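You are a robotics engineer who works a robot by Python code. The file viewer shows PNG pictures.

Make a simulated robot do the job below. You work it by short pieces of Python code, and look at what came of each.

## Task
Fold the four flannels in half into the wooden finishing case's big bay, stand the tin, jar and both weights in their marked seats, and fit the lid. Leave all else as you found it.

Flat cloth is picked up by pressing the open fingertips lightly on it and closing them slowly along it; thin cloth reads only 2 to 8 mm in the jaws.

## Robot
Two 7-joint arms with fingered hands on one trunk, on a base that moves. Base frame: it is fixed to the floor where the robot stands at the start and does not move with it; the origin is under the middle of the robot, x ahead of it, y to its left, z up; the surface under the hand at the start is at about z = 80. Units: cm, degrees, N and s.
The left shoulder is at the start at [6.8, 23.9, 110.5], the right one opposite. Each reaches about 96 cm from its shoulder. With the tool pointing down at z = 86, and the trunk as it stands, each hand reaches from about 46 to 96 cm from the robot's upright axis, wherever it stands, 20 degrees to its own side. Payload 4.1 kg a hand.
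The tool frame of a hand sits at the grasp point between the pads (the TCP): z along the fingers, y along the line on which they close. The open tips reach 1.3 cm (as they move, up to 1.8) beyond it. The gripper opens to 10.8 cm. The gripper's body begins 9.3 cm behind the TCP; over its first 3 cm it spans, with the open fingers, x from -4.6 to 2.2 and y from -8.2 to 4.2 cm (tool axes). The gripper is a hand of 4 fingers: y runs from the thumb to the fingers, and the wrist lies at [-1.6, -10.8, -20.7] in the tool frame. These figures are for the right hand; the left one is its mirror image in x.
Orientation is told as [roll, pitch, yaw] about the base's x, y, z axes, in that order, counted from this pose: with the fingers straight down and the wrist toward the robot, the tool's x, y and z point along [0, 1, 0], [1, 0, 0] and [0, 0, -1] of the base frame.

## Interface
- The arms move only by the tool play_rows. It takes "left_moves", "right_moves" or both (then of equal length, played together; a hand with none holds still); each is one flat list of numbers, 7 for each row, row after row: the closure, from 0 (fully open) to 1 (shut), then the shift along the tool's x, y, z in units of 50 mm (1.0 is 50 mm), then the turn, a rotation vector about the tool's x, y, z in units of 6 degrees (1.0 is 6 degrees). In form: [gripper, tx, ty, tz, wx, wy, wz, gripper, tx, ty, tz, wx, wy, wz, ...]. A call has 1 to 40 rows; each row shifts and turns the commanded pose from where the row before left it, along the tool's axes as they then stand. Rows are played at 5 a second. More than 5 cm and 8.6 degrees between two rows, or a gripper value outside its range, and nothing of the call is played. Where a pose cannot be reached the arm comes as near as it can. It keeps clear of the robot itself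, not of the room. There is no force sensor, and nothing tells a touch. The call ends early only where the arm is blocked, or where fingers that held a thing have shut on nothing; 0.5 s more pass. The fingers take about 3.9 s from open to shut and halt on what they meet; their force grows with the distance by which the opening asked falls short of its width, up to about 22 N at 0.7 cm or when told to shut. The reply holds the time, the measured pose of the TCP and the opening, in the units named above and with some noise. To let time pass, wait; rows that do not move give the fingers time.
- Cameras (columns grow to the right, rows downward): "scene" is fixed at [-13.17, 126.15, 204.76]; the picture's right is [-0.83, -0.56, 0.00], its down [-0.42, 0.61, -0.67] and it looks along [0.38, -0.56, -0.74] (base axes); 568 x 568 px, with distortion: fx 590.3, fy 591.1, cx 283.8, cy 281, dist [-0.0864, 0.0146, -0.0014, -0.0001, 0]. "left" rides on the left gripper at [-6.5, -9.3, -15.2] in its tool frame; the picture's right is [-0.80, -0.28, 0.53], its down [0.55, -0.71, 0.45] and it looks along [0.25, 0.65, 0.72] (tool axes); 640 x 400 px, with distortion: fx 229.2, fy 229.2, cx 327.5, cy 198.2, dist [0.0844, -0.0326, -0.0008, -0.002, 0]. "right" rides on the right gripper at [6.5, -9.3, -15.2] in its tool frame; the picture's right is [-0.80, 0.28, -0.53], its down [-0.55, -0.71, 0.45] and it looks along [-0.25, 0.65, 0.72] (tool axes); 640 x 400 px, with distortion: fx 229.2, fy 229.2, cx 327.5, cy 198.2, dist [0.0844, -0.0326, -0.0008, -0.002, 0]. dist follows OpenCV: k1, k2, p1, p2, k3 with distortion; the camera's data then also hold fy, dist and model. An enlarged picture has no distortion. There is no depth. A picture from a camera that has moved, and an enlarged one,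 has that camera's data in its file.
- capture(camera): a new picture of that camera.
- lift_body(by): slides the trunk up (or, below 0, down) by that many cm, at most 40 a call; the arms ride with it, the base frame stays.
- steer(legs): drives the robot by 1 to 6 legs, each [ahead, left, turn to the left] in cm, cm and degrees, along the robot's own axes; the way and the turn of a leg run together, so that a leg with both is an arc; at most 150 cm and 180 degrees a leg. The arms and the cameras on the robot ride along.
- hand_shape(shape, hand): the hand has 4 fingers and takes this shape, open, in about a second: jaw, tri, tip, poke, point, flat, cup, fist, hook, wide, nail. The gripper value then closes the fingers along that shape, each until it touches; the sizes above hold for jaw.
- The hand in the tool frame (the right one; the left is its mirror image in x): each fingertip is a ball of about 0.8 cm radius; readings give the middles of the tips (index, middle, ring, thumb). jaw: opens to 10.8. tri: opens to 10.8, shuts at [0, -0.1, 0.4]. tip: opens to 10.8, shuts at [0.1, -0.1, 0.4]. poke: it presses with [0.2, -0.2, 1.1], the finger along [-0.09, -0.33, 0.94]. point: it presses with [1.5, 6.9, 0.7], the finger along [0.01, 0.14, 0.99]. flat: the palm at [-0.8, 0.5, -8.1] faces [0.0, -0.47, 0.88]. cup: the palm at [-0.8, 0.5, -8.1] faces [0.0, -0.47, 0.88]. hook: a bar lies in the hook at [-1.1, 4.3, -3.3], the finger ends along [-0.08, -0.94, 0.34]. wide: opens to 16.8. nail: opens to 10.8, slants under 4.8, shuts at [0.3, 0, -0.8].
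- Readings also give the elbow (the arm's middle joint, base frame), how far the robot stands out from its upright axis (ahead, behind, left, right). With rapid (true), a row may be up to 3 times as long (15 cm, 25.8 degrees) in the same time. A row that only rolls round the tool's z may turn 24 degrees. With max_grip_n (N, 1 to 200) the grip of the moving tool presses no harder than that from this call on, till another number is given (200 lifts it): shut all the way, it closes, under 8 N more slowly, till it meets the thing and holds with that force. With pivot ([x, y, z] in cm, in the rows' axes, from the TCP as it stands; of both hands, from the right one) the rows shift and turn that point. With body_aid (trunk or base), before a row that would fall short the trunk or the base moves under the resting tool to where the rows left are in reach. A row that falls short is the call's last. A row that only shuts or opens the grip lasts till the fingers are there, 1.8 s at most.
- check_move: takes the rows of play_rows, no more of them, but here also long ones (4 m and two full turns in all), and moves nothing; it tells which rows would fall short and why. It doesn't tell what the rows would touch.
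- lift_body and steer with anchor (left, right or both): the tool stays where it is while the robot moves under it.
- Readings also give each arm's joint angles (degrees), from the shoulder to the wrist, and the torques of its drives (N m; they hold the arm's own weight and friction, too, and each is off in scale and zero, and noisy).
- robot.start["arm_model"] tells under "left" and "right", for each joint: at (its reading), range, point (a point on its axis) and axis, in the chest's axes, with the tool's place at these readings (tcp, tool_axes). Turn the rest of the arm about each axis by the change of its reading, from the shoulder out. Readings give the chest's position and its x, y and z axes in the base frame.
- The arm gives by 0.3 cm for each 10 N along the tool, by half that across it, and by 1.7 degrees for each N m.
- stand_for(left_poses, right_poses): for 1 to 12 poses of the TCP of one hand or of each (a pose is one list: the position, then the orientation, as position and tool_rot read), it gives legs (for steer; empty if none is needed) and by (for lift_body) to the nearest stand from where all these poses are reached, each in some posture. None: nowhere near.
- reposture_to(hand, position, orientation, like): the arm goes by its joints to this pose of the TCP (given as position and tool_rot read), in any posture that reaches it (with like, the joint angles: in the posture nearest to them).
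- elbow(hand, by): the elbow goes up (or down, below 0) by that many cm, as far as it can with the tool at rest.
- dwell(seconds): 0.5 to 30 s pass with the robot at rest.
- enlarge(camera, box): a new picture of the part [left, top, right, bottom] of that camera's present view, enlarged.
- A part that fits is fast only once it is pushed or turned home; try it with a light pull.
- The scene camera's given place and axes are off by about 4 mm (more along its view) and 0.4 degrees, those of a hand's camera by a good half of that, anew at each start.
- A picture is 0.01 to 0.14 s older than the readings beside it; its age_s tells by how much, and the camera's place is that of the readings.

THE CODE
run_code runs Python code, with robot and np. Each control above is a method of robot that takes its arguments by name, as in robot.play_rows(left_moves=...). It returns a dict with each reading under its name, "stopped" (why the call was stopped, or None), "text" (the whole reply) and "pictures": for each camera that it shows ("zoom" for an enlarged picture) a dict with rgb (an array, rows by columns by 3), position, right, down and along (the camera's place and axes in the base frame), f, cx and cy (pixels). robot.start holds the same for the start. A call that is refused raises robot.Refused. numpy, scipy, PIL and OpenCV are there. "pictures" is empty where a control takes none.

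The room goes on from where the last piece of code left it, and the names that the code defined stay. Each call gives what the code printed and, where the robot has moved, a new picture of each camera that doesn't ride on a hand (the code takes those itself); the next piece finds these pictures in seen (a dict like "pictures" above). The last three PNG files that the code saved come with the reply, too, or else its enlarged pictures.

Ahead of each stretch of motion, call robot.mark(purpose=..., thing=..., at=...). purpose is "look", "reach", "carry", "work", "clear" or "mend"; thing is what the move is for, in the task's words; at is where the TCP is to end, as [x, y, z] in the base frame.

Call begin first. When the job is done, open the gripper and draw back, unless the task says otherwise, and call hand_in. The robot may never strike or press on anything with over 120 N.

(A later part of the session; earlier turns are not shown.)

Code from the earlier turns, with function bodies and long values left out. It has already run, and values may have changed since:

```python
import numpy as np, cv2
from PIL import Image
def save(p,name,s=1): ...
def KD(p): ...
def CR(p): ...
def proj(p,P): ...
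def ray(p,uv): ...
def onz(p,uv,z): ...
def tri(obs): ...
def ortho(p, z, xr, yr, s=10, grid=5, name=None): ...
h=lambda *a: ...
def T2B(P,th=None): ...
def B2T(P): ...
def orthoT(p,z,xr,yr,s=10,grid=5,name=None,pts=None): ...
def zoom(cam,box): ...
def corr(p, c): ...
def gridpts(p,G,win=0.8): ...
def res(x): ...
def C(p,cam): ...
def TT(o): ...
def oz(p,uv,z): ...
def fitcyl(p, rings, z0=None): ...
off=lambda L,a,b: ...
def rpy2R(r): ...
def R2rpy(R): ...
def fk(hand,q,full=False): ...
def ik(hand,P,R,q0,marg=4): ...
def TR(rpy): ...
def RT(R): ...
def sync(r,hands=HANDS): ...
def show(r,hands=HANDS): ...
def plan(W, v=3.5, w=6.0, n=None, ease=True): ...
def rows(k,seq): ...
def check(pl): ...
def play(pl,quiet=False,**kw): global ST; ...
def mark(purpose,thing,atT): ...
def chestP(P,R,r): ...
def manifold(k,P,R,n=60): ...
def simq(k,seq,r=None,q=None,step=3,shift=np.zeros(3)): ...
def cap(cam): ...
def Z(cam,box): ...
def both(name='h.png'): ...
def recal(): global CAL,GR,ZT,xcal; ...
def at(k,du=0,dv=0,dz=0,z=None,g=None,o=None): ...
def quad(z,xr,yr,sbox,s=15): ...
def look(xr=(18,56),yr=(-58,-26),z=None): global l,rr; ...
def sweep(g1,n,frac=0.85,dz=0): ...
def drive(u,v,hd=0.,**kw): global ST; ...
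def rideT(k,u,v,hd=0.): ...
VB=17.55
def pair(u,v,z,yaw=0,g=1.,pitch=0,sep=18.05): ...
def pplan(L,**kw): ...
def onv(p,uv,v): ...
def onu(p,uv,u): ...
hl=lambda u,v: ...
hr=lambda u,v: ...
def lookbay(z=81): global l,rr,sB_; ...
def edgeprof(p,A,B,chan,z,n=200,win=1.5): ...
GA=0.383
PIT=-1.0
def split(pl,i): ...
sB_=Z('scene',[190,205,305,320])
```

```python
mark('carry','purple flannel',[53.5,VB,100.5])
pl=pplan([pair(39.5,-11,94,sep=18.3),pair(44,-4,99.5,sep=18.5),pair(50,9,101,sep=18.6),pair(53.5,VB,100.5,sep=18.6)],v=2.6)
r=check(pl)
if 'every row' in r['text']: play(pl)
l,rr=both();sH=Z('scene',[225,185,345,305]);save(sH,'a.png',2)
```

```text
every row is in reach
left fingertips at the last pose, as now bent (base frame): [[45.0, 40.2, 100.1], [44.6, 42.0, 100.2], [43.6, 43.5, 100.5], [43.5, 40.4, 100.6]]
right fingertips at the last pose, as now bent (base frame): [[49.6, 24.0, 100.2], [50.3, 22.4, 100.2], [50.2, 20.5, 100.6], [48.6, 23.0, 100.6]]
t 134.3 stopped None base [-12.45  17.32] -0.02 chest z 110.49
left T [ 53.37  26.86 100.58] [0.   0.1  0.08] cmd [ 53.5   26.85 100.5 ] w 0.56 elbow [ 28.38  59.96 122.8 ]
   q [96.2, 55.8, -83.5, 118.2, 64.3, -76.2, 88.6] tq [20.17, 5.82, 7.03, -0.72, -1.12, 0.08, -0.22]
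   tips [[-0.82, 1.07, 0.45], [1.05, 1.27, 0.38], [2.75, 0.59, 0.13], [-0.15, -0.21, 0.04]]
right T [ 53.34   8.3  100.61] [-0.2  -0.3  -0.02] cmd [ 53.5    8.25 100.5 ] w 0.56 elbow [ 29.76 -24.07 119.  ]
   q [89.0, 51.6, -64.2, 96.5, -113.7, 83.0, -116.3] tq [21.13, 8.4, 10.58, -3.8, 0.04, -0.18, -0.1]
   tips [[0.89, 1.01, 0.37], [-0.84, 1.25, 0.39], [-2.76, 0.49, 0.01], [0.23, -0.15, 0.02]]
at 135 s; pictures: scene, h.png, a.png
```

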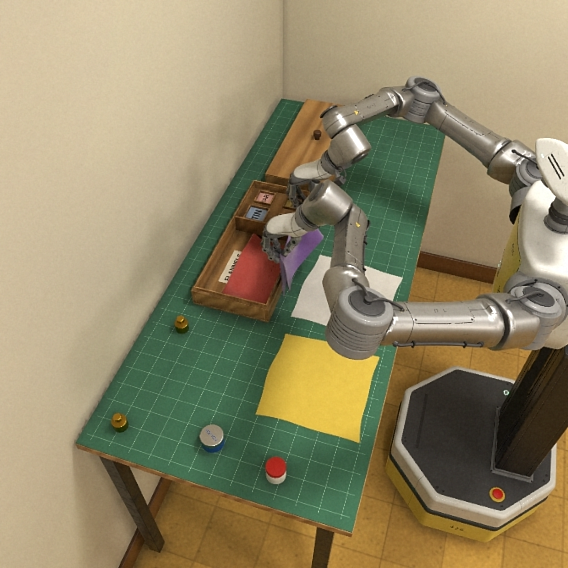

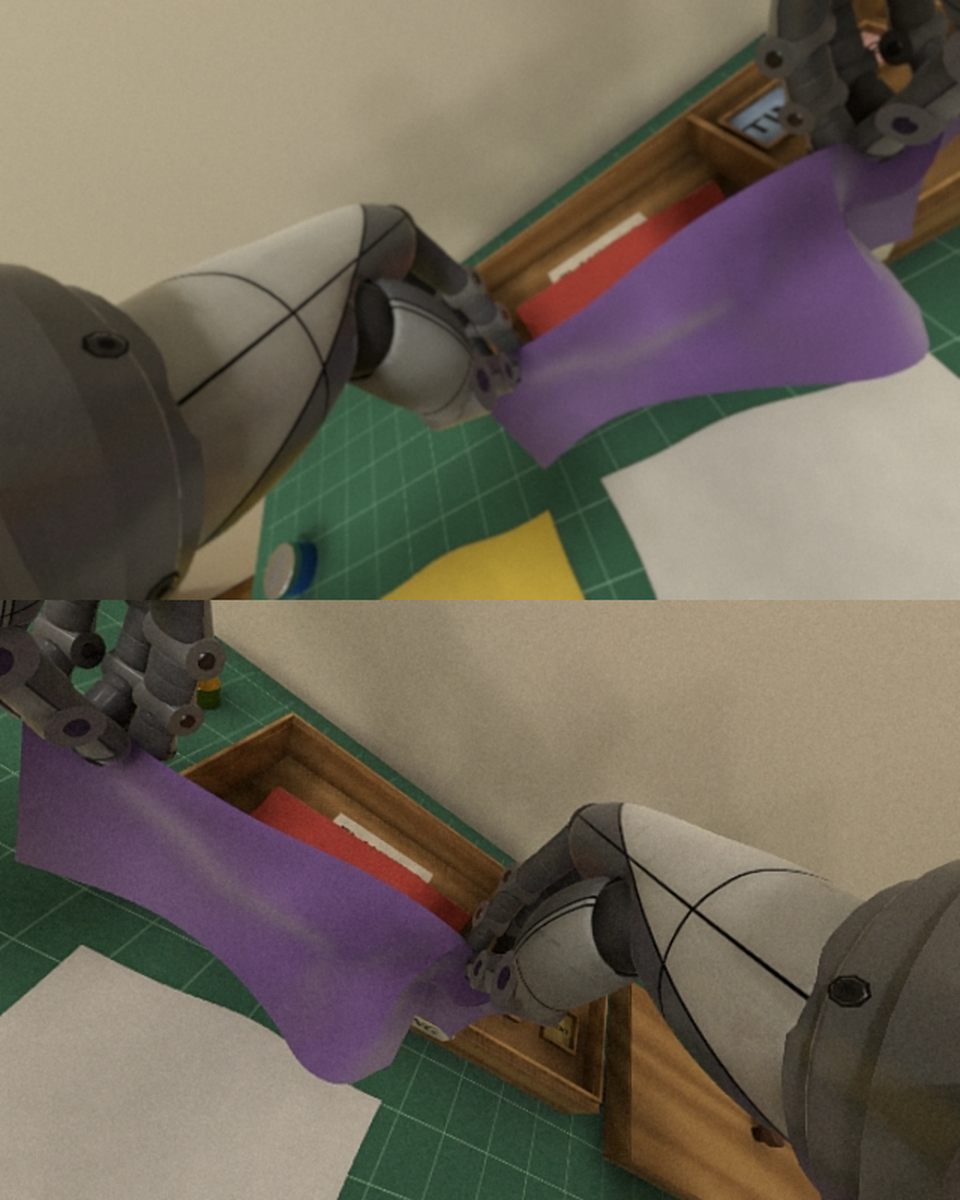

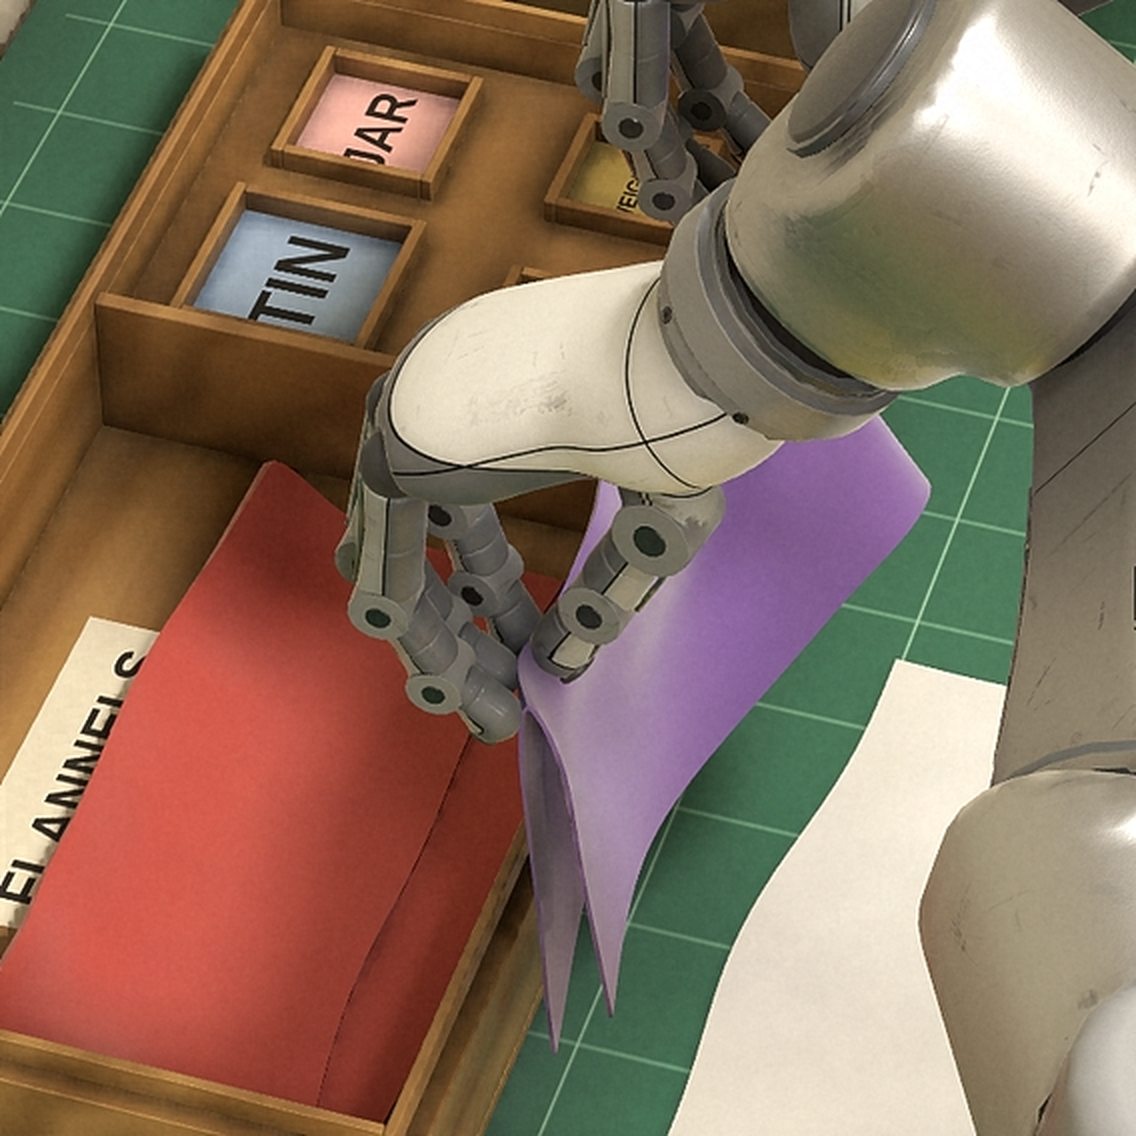

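```python
print('nearL',TT([(sH,h(612,1017)),(l,hl(545,469)),(rr,hr(16,860))]))
for v_ in (29.5,30,30.5): print(v_,onv(sH,[h(612,1017),h(555,1053),h(525,710)],v_))
print('flute',TT([(sH,h(925,497)),(l,hl(925,358)),(rr,hr(335,1083))]))
a=Z('right',[190,200,370,335]);save(a,'a.png',2);rA=a
a=Z('left',[480,60,640,260]);save(a,'b.png',2);lA=a
```

```text
nearL (array([50.56, 30.38, 90.48]), [0.1, 0.03, 0.09])
29.5 [[ 50.72  29.5   89.39]
 [ 52.36  29.5   87.28]
 [ 53.21  29.5  100.74]]
30 [[ 50.57  30.    89.99]
 [ 52.2   30.    87.89]
 [ 53.05  30.   101.29]]
30.5 [[ 50.42  30.5   90.6 ]
 [ 52.04  30.5   88.51]
 [ 52.88  30.5  101.83]]
flute (array([47.04, 11.11, 93.47]), [0.05, 0.11, 0.08])
at 135 s; pictures: a.png, b.png
```

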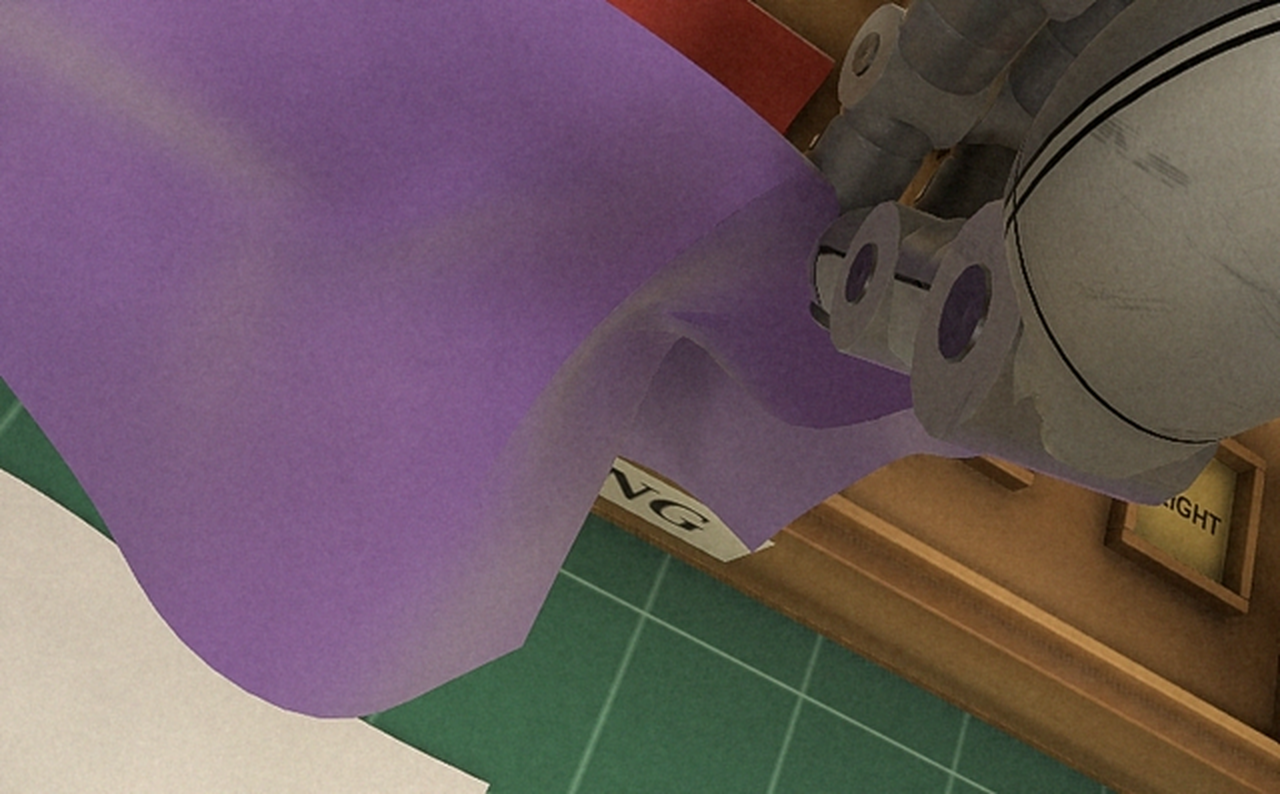

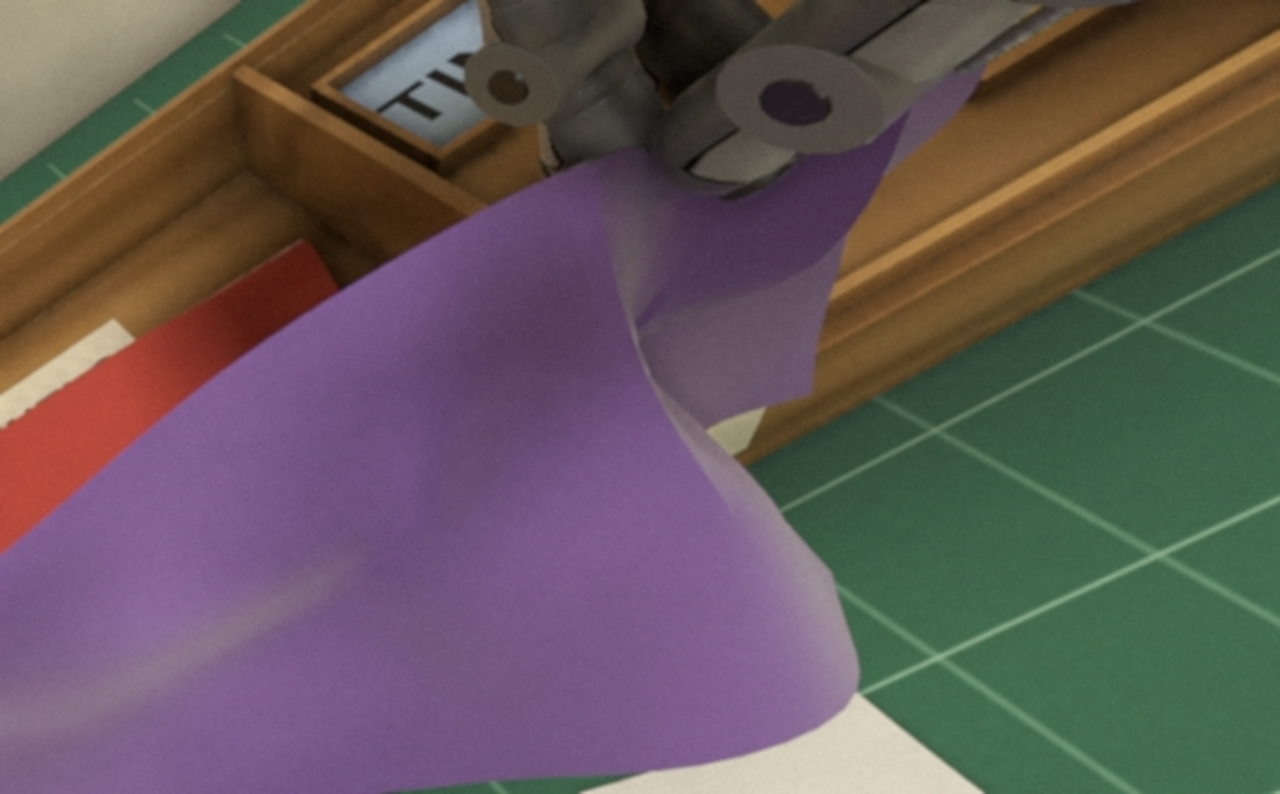

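```python
print('farR',TT([(rA,h(752,551)),(lA,h(813,396))]))
print('nearR',TT([(rA,h(523,647)),(lA,h(832,572))]))
print('kink',TT([(rA,h(682,338)),(lA,h(642,335))]))
print('side',TT([(rA,h(910,408)),(lA,h(885,175))]))
print('crest in',TT([(rA,h(800,165)),(lA,h(600,158))]))
```

```text
farR (array([53.52,  3.85, 88.16]), [0.07, 0.07])
nearR (array([49.46,  8.18, 90.99]), [0.03, 0.03])
kink (array([53.12,  9.3 , 96.25]), [0.0, 0.0])
side (array([53.05,  6.  , 97.61]), [0.27, 0.27])
crest in (array([ 53.84,  10.07, 100.85]), [0.04, 0.04])
at 135 s; pictures: none, as the robot has not moved
```

```python
v=17.95;S_=18.6
mark('carry','purple flannel',[70,v,85.6])
pl=pplan([pair(54.2,v,97,sep=S_),pair(57.8,v,94.3,sep=S_),pair(62.3,v,91.6,sep=S_),pair(66.8,v,88.6,sep=S_),pair(70,v,85.6,sep=S_)],v=1.4)
r=check(pl)
if 'every row' in r['text']: play(pl)
lookbay(81.5)
```

```text
every row is in reach
left fingertips at the last pose, as now bent (base frame): [[60.8, 45.2, 85.2], [60.4, 47.0, 85.3], [59.3, 48.5, 85.6], [59.3, 45.4, 85.7]]
right fingertips at the last pose, as now bent (base frame): [[65.3, 29.0, 85.4], [66.0, 27.4, 85.4], [65.9, 25.4, 85.8], [64.4, 28.0, 85.8]]
t 139.4 stopped None base [-12.45  17.32] -0.02 chest z 110.55
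left T [69.96 27.17 85.67] [-0.    0.2   0.08] cmd [70.   27.25 85.6 ] w 0.56 elbow [ 33.54  51.58 112.3 ]
   q [84.7, 37.5, -89.3, 78.3, 57.7, -56.9, 72.9] tq [25.05, 7.99, 6.58, 0.06, -1.06, 0.22, -0.1]
   tips [[-0.82, 1.07, 0.45], [1.05, 1.27, 0.38], [2.75, 0.59, 0.13], [-0.15, -0.21, 0.04]]
right T [69.88  8.73 85.72] [-0.2  -0.3  -0.02] cmd [70.    8.65 85.6 ] w 0.56 elbow [ 33.75 -15.02 109.9 ]
   q [80.7, 33.5, -68.5, 55.9, -119.6, 60.9, -136.0] tq [25.17, 9.93, 8.41, 1.12, 0.36, -0.32, -0.13]
   tips [[0.89, 1.01, 0.37], [-0.84, 1.25, 0.39], [-2.76, 0.49, 0.01], [0.23, -0.15, 0.02]]
at 139 s; pictures: scene, h.png, a.png, o.png
```

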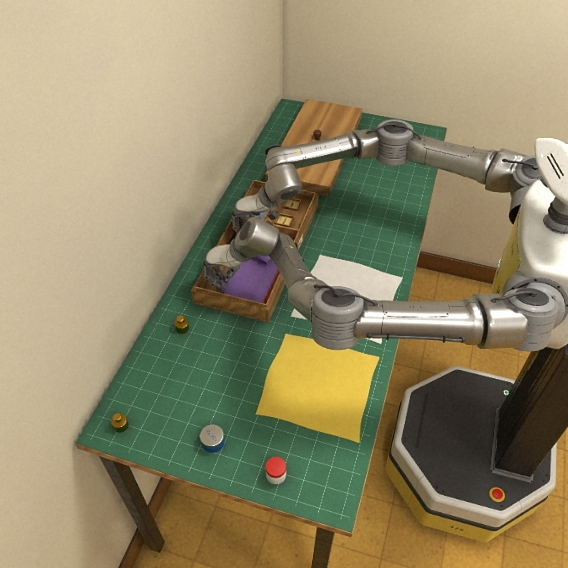

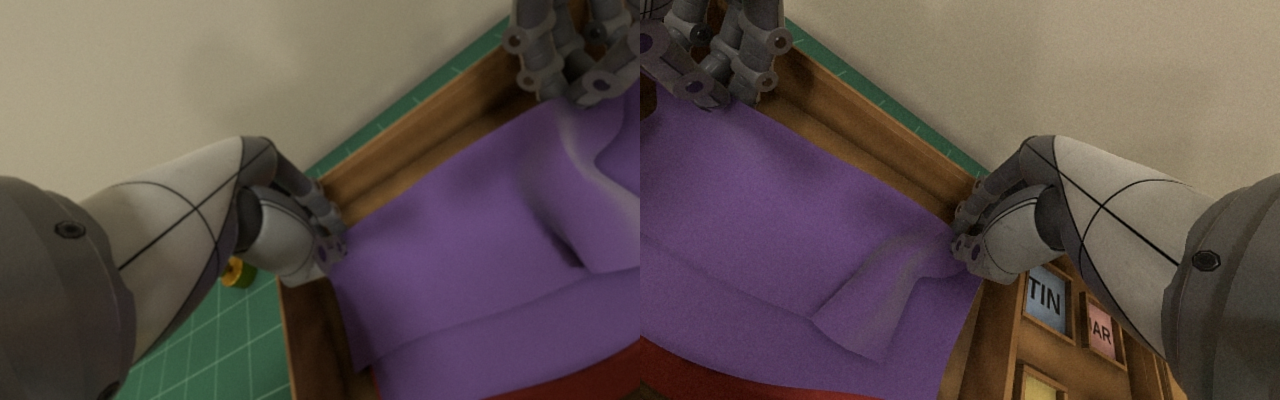

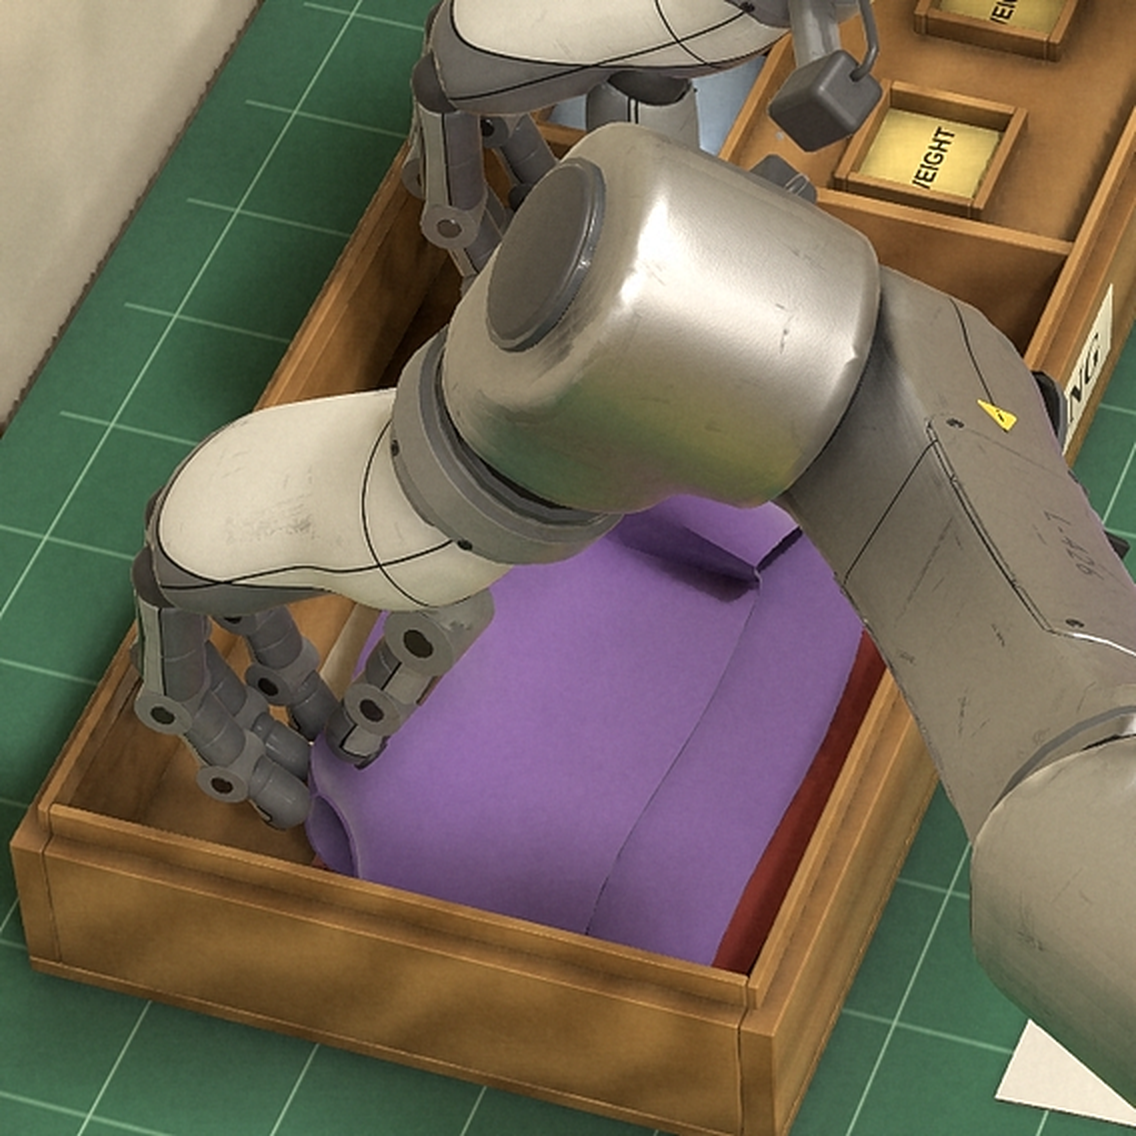

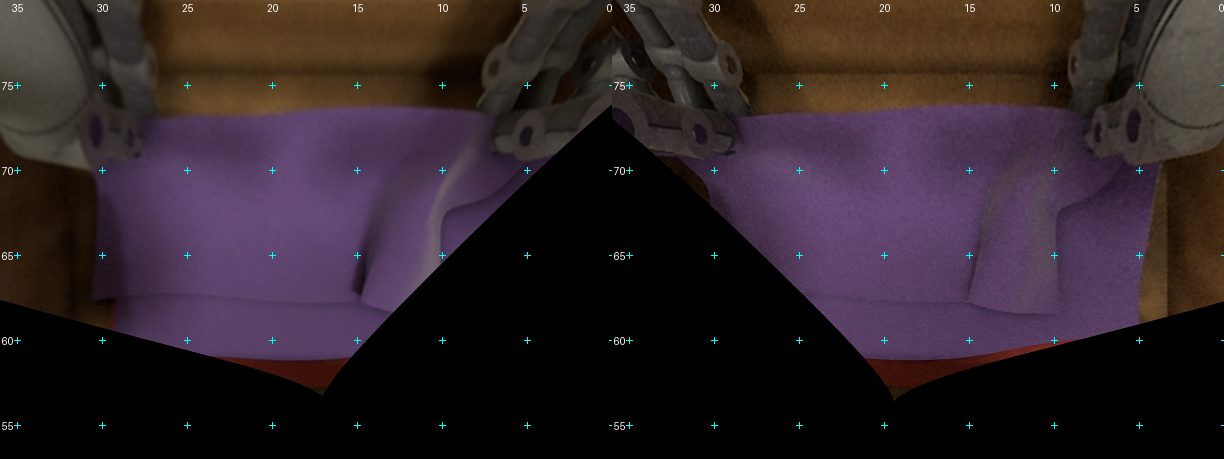

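```python
mark('clear','purple flannel',[71.2,v,87])
pl=pplan([pair(70.9,v,85.8,g=0.8,sep=S_),pair(71.3,v,87,g=0.66,sep=S_)],n=8,ease=False)
play(pl)
lookbay(81.5)
```

```text
t 141.5 stopped None base [-12.45  17.32] -0.02 chest z 110.55
left T [71.23 27.16 87.15] [0.   0.1  0.08] cmd [71.3  27.25 87.  ] w 3.53 elbow [ 33.8   50.68 112.8 ]
   q [85.8, 36.4, -88.4, 74.9, 60.1, -57.0, 69.7] tq [25.99, 7.4, 6.14, -0.13, -1.04, 0.29, -0.11]
   tips [[-0.94, 2.6, 0.4], [1.11, 2.58, 0.45], [2.77, 2.72, 0.08], [0.2, -2.6, 0.33]]
right T [71.18  8.75 87.19] [-0.2  -0.3  -0.02] cmd [71.3   8.65 87.  ] w 3.25 elbow [ 34.05 -13.97 110.6 ]
   q [82.0, 32.2, -67.8, 51.6, -118.1, 60.9, -139.3] tq [25.55, 9.61, 8.42, -1.11, 0.53, -0.38, -0.15]
   tips [[0.91, 2.49, 0.42], [-0.98, 2.63, 0.39], [-2.72, 2.69, 0.04], [-0.21, -2.59, 0.42]]
at 142 s; pictures: scene, h.png, a.png, o.png
```

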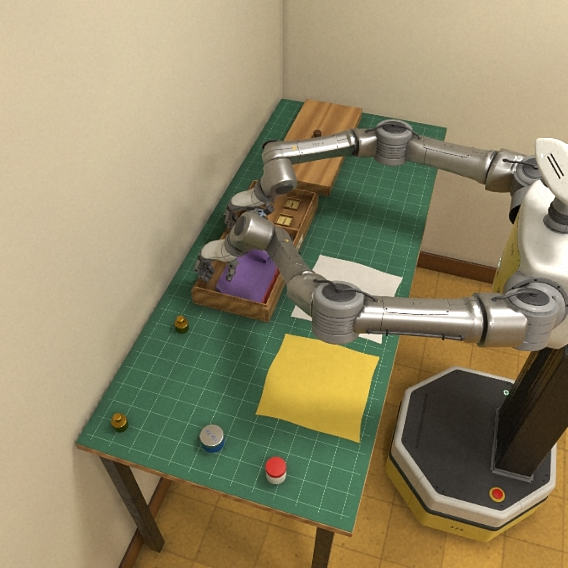

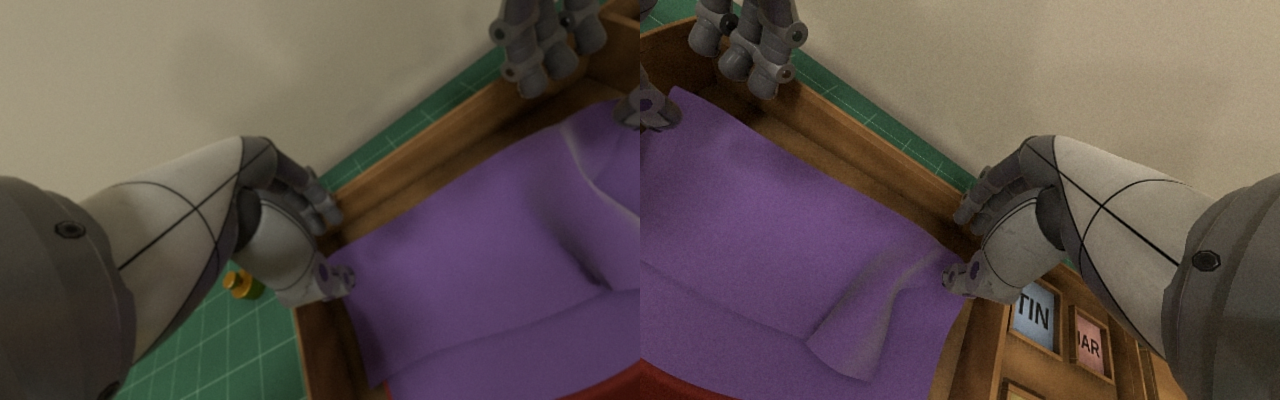

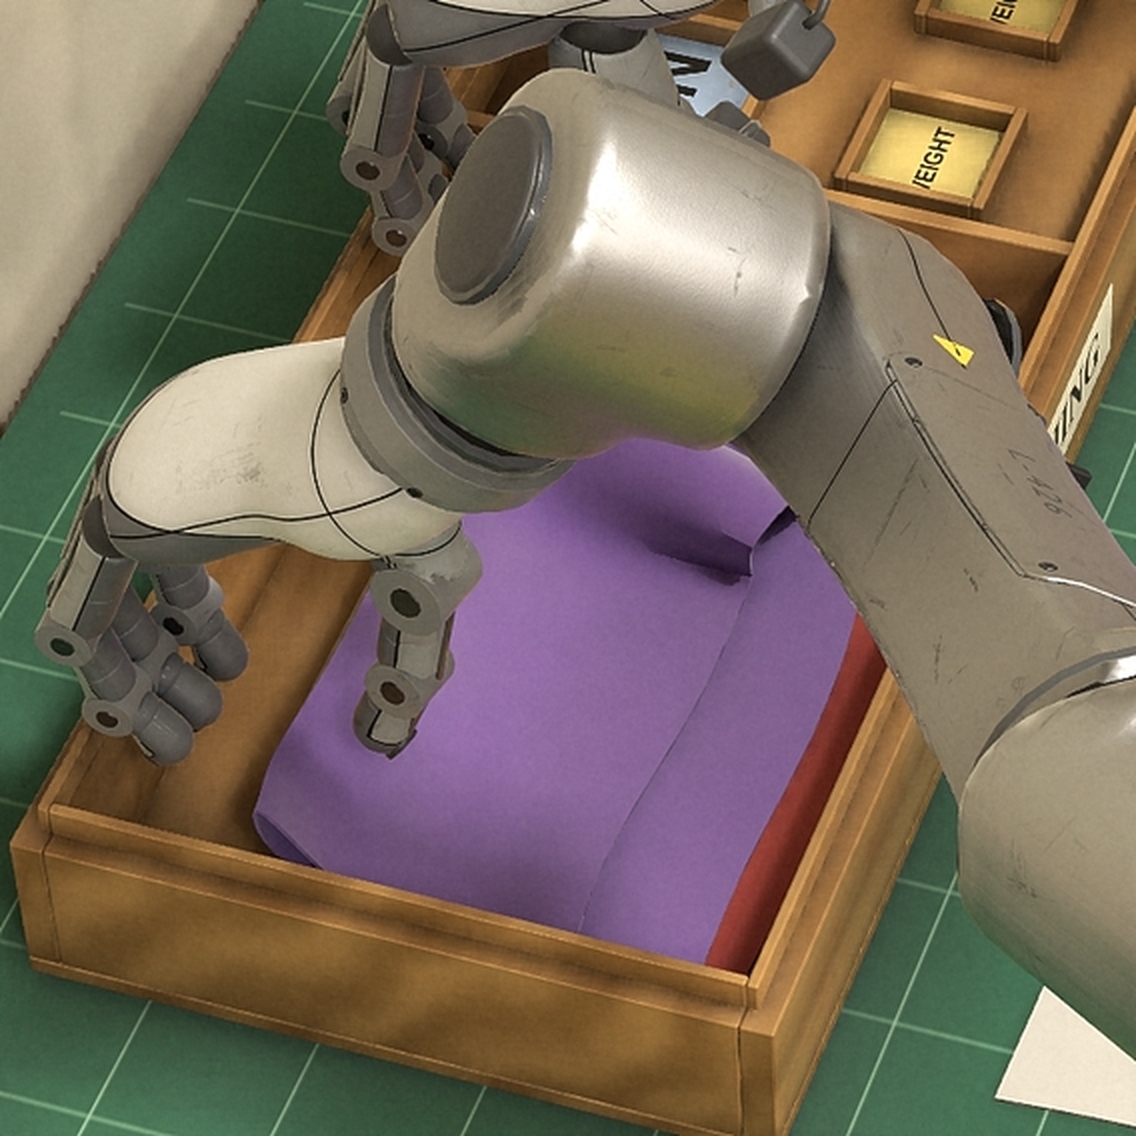

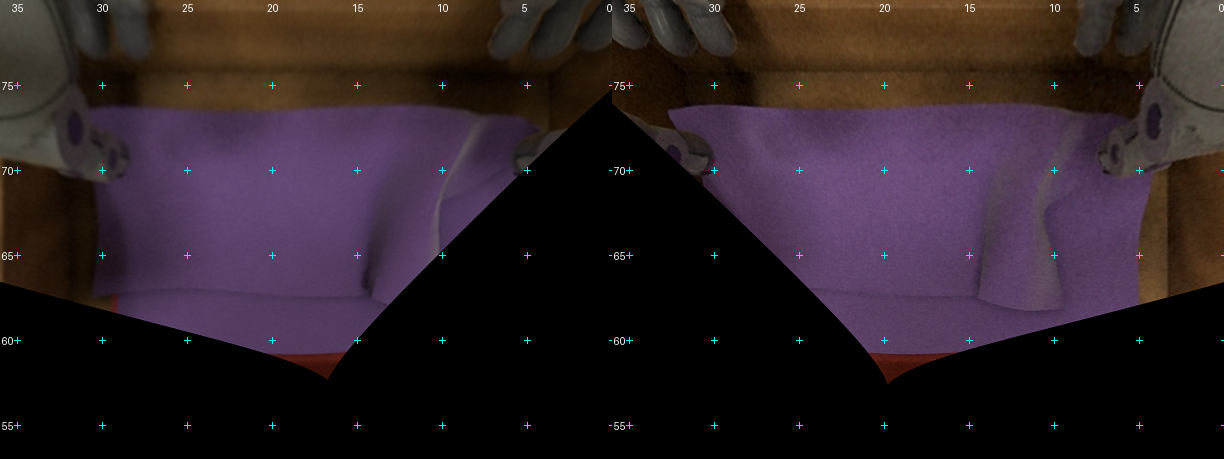

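```python
rA=Z('right',[130,220,370,400]);save(rA,'a.png',2)
lA=Z('left',[440,100,640,320]);save(lA,'b.png',2)
sA_=Z('scene',[240,235,290,285]);save(sA_,'c.png',2)
```

```text
at 142 s; pictures: a.png, b.png, c.png
```

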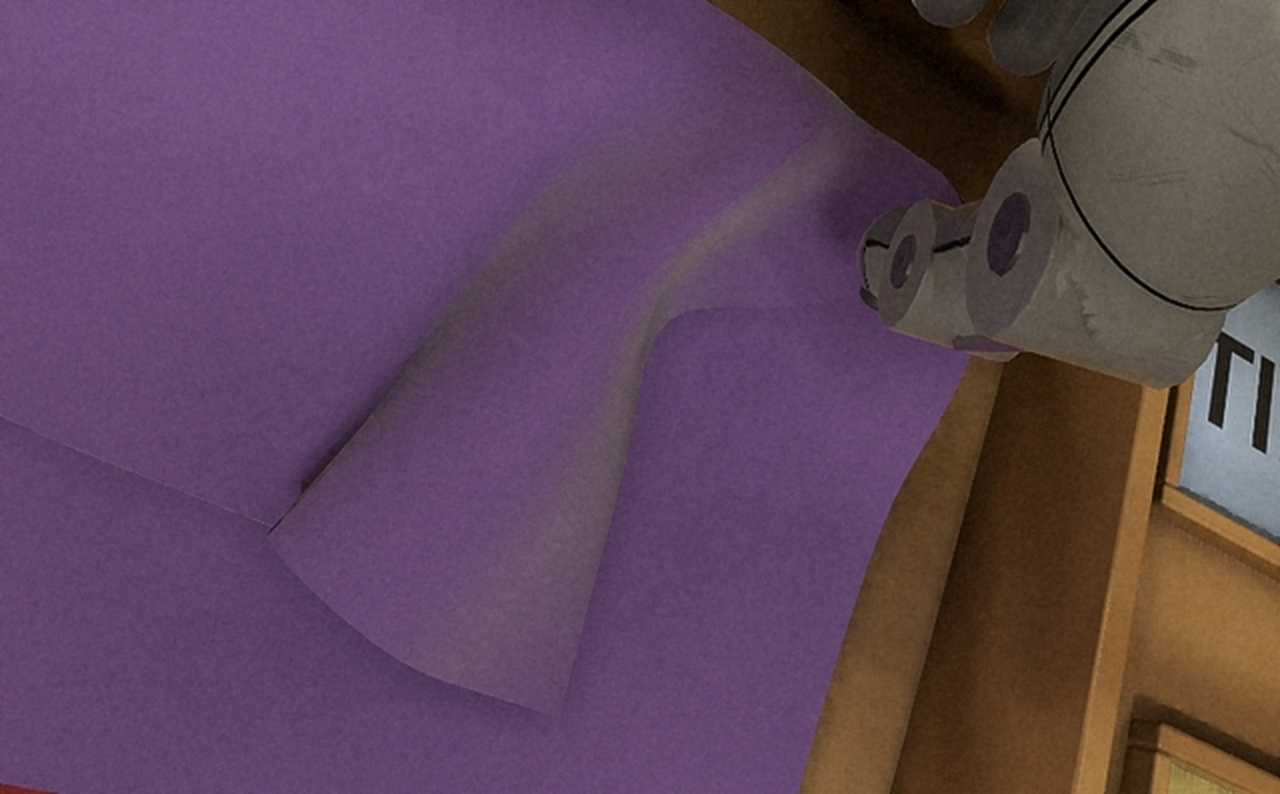

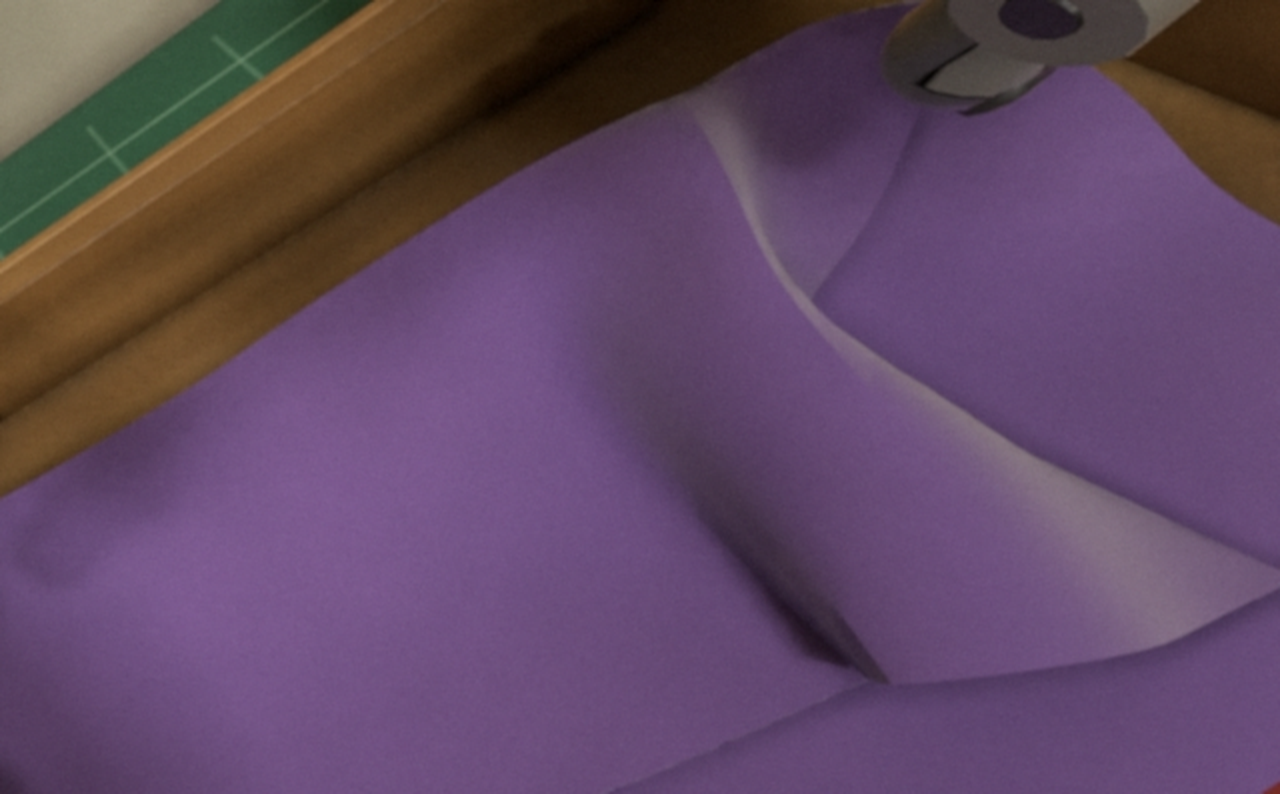

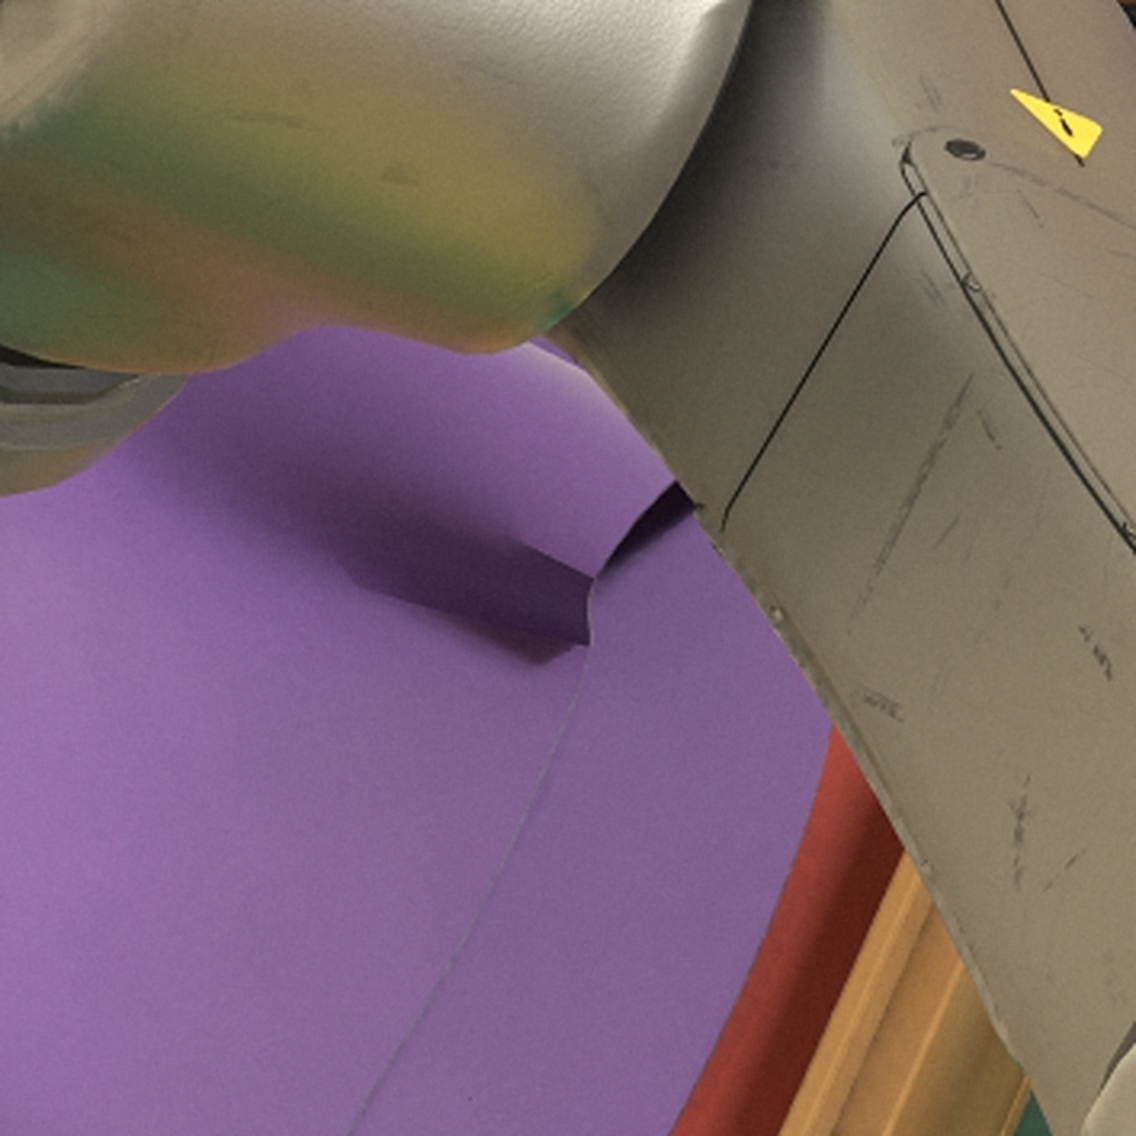

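```python
print('fold',TT([(rA,h(269,535)),(lA,h(889,683)),(sA_,h(596,578))]))
print('arch',TT([(rA,h(400,662)),(lA,h(1150,647))]))
print('kink',TT([(rA,h(680,313)),(lA,h(814,298))]))
for z in (81.3,81.6,82): print(z,'corner',oz(rA,[h(563,712)],z),'foot',oz(sA_,[h(590,645)],z))
# top edge of upper half seen from scene and hand camera
for z in (81,81.3,81.6,82): print(z,oz(sA_,[h(560,735),h(500,870),h(355,1130)],z)[:,:2].ravel(),oz(lA,[h(620,790),h(800,712)],z)[:,:2].ravel(),oz(rA,[h(0,415),h(200,497)],z)[:,:2].ravel())
print('left end of fold',TT([(rr,(676-640,87)),(sB_,h(258,808))]))
```

```text
fold (array([62.45, 14.55, 82.79]), [0.06, 0.08, 0.06])
arch (array([61.75, 12.09, 82.86]), [0.02, 0.02])
kink (array([67.7 , 10.6 , 82.57]), [0.12, 0.12])
81.3 corner [[61.92  9.21 81.3 ]] foot [[62.59 14.29 81.3 ]]
81.6 corner [[61.92  9.29 81.6 ]] foot [[62.49 14.56 81.6 ]]
82 corner [[61.92  9.41 82.  ]] foot [[62.36 14.91 82.  ]]
81 [62.54 15.63 62.5  18.07 62.78 22.76] [62.54 18.34 62.57 15.33] [62.63 18.48 62.65 15.6 ]
81.3 [62.44 15.9  62.4  18.33 62.68 23.  ] [62.53 18.37 62.57 15.41] [62.62 18.43 62.64 15.59]
81.6 [62.35 16.16 62.31 18.59 62.58 23.25] [62.52 18.41 62.56 15.49] [62.61 18.38 62.63 15.58]
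82 [62.22 16.51 62.18 18.93 62.45 23.58] [62.51 18.45 62.55 15.59] [62.6  18.32 62.61 15.57]
left end of fold (array([71.6 , 29.85, 84.74]), [0.04, 0.04])
at 142 s; pictures: none, as the robot has not moved
```

```python
mark('mend','purple flannel',[63.4,20,83.0])
O=[0,0,0]
pl=plan({'left':[([69,31,91],O,.6),([63,39,92.5],O,.5),([59,41,92],O,.45)],
         'right':[([68.5,12,89],O,.75),([64.2,19,87],O,.9),([63.4,20.2,83.1],O,.92)]},v=2.5)
r=check(pl)
if 'every row' in r['text']:
    play(pl,quiet=True)
    mark('work','purple flannel',[63.4,10.8,83.0])
    play(plan({'right':[([63.4,10.8,83.0],O,.92)]},v=1.0))
rr=cap('right');save(rr,'h.png',2);sB_=Z('scene',[200,205,305,310]);save(sB_,'a.png',2)
```

```text
every row is in reach
left fingertips at the last pose, as now bent (base frame): [[47.8, 55.7, 91.7], [47.3, 57.5, 91.7], [46.9, 59.2, 92.0], [42.5, 55.3, 91.8]]
right fingertips at the last pose, as now bent (base frame): [[57.2, 38.7, 82.9], [57.8, 36.9, 82.9], [58.3, 35.2, 83.3], [52.6, 36.2, 82.9]]
t 147.6 stopped None base [-12.45  17.32] -0.02 chest z 110.46
right T [63.25 11.04 83.12] [-0.2  -0.3  -0.02] cmd [63.4 10.8 83. ] w 0.9 elbow [ 33.02 -17.52 109.5 ]
   q [79.3, 37.1, -72.4, 73.3, -124.8, 64.8, -120.9] tq [23.36, 8.66, 9.93, -0.77, 0.31, -0.25, -0.13]
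   tips [[0.85, 1.14, 0.44], [-0.99, 1.2, 0.44], [-2.7, 1.39, -0.04], [0.02, -1.31, 0.37]]
at 148 s; pictures: scene, h.png, a.png
```

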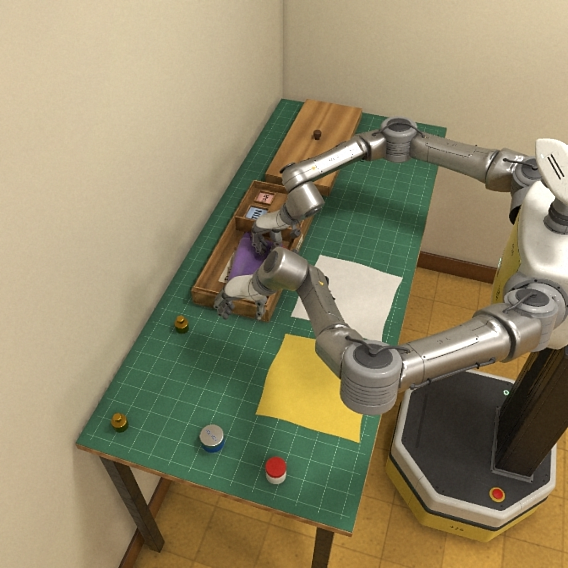

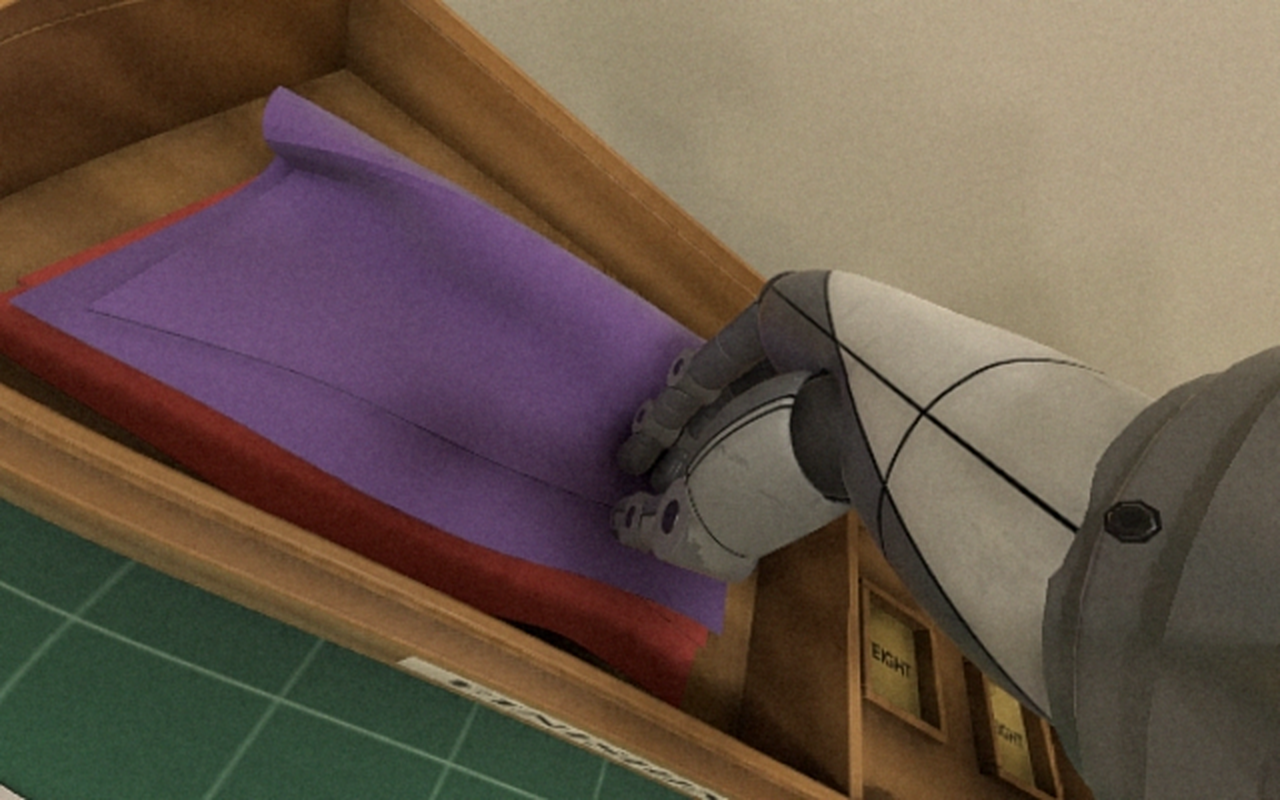

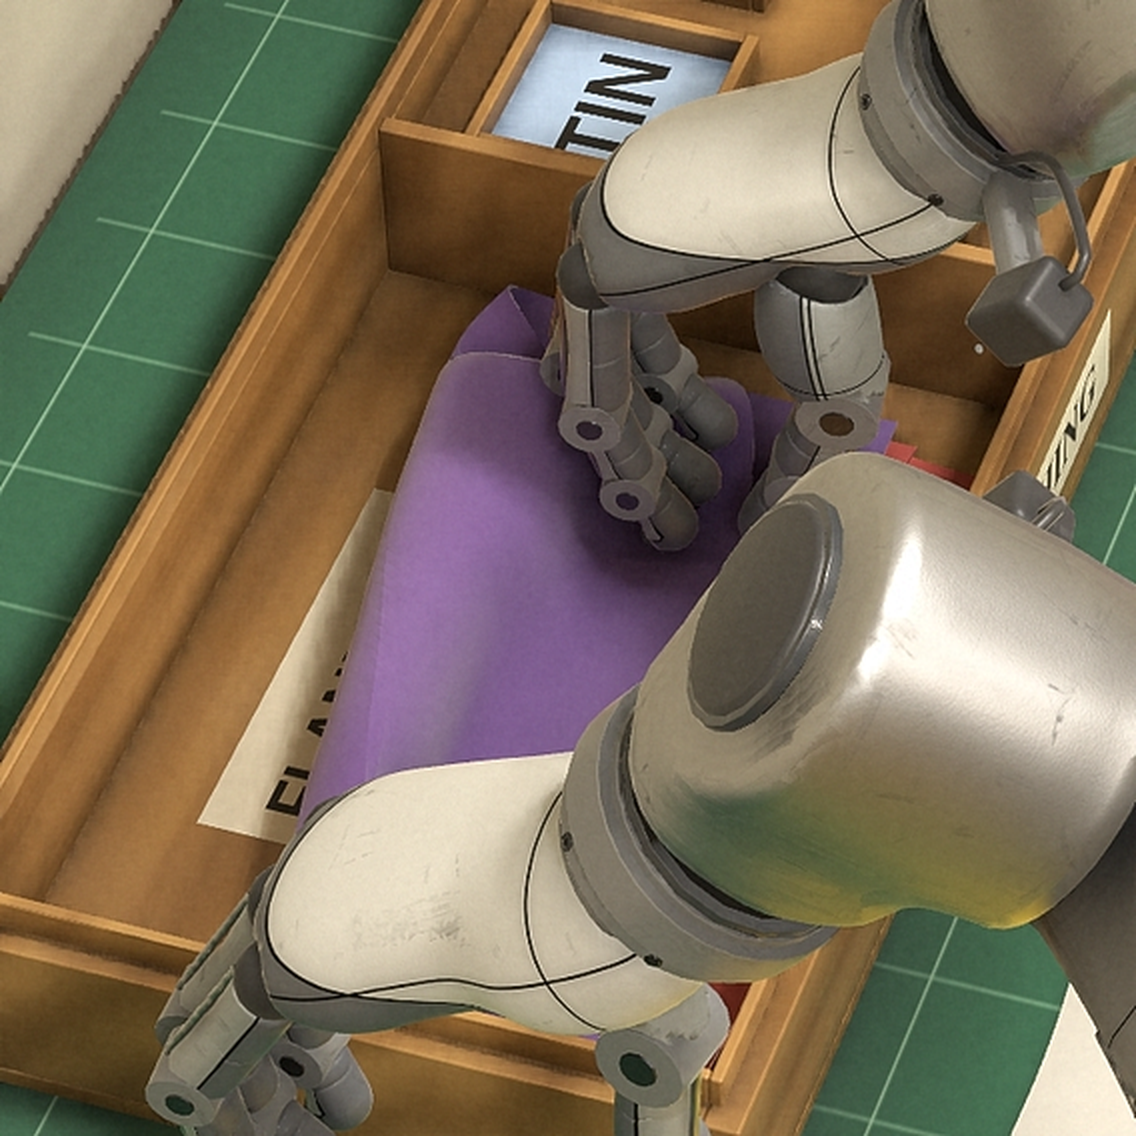

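```python
mark('clear','purple flannel',[61,11,92])
play(plan({'right':[([63.2,10.8,87],O,.9),([61,11,92],O,.7)]},v=2.5))
rr=cap('right');save(rr,'h.png',2);sB_=Z('scene',[200,205,305,310]);save(sB_,'a.png',2);l=cap('left')
ims=[]
for p in (l,rr):
    orthoT(p,81.5,(53,80),(0,36),17,5,'/tmp/t.bmp');ims.append(np.array(Image.open('/tmp/t.bmp')))
Image.fromarray(np.hstack(ims)).save('o.png')
```

```text
t 149.5 stopped None base [-12.45  17.32] -0.02 chest z 110.46
right T [60.83 11.15 92.15] [-0.3  -0.4  -0.02] cmd [61. 11. 92.] w 3.0 elbow [ 32.55 -19.15 114.8 ]
   q [85.7, 41.8, -70.2, 80.4, -119.2, 72.4, -120.2] tq [23.76, 8.22, 10.36, -1.85, 0.33, -0.16, -0.15]
   tips [[0.83, 2.21, 0.38], [-0.98, 2.4, 0.41], [-2.79, 2.39, 0.0], [-0.1, -2.46, 0.29]]
at 149 s; pictures: scene, h.png, a.png, o.png
```

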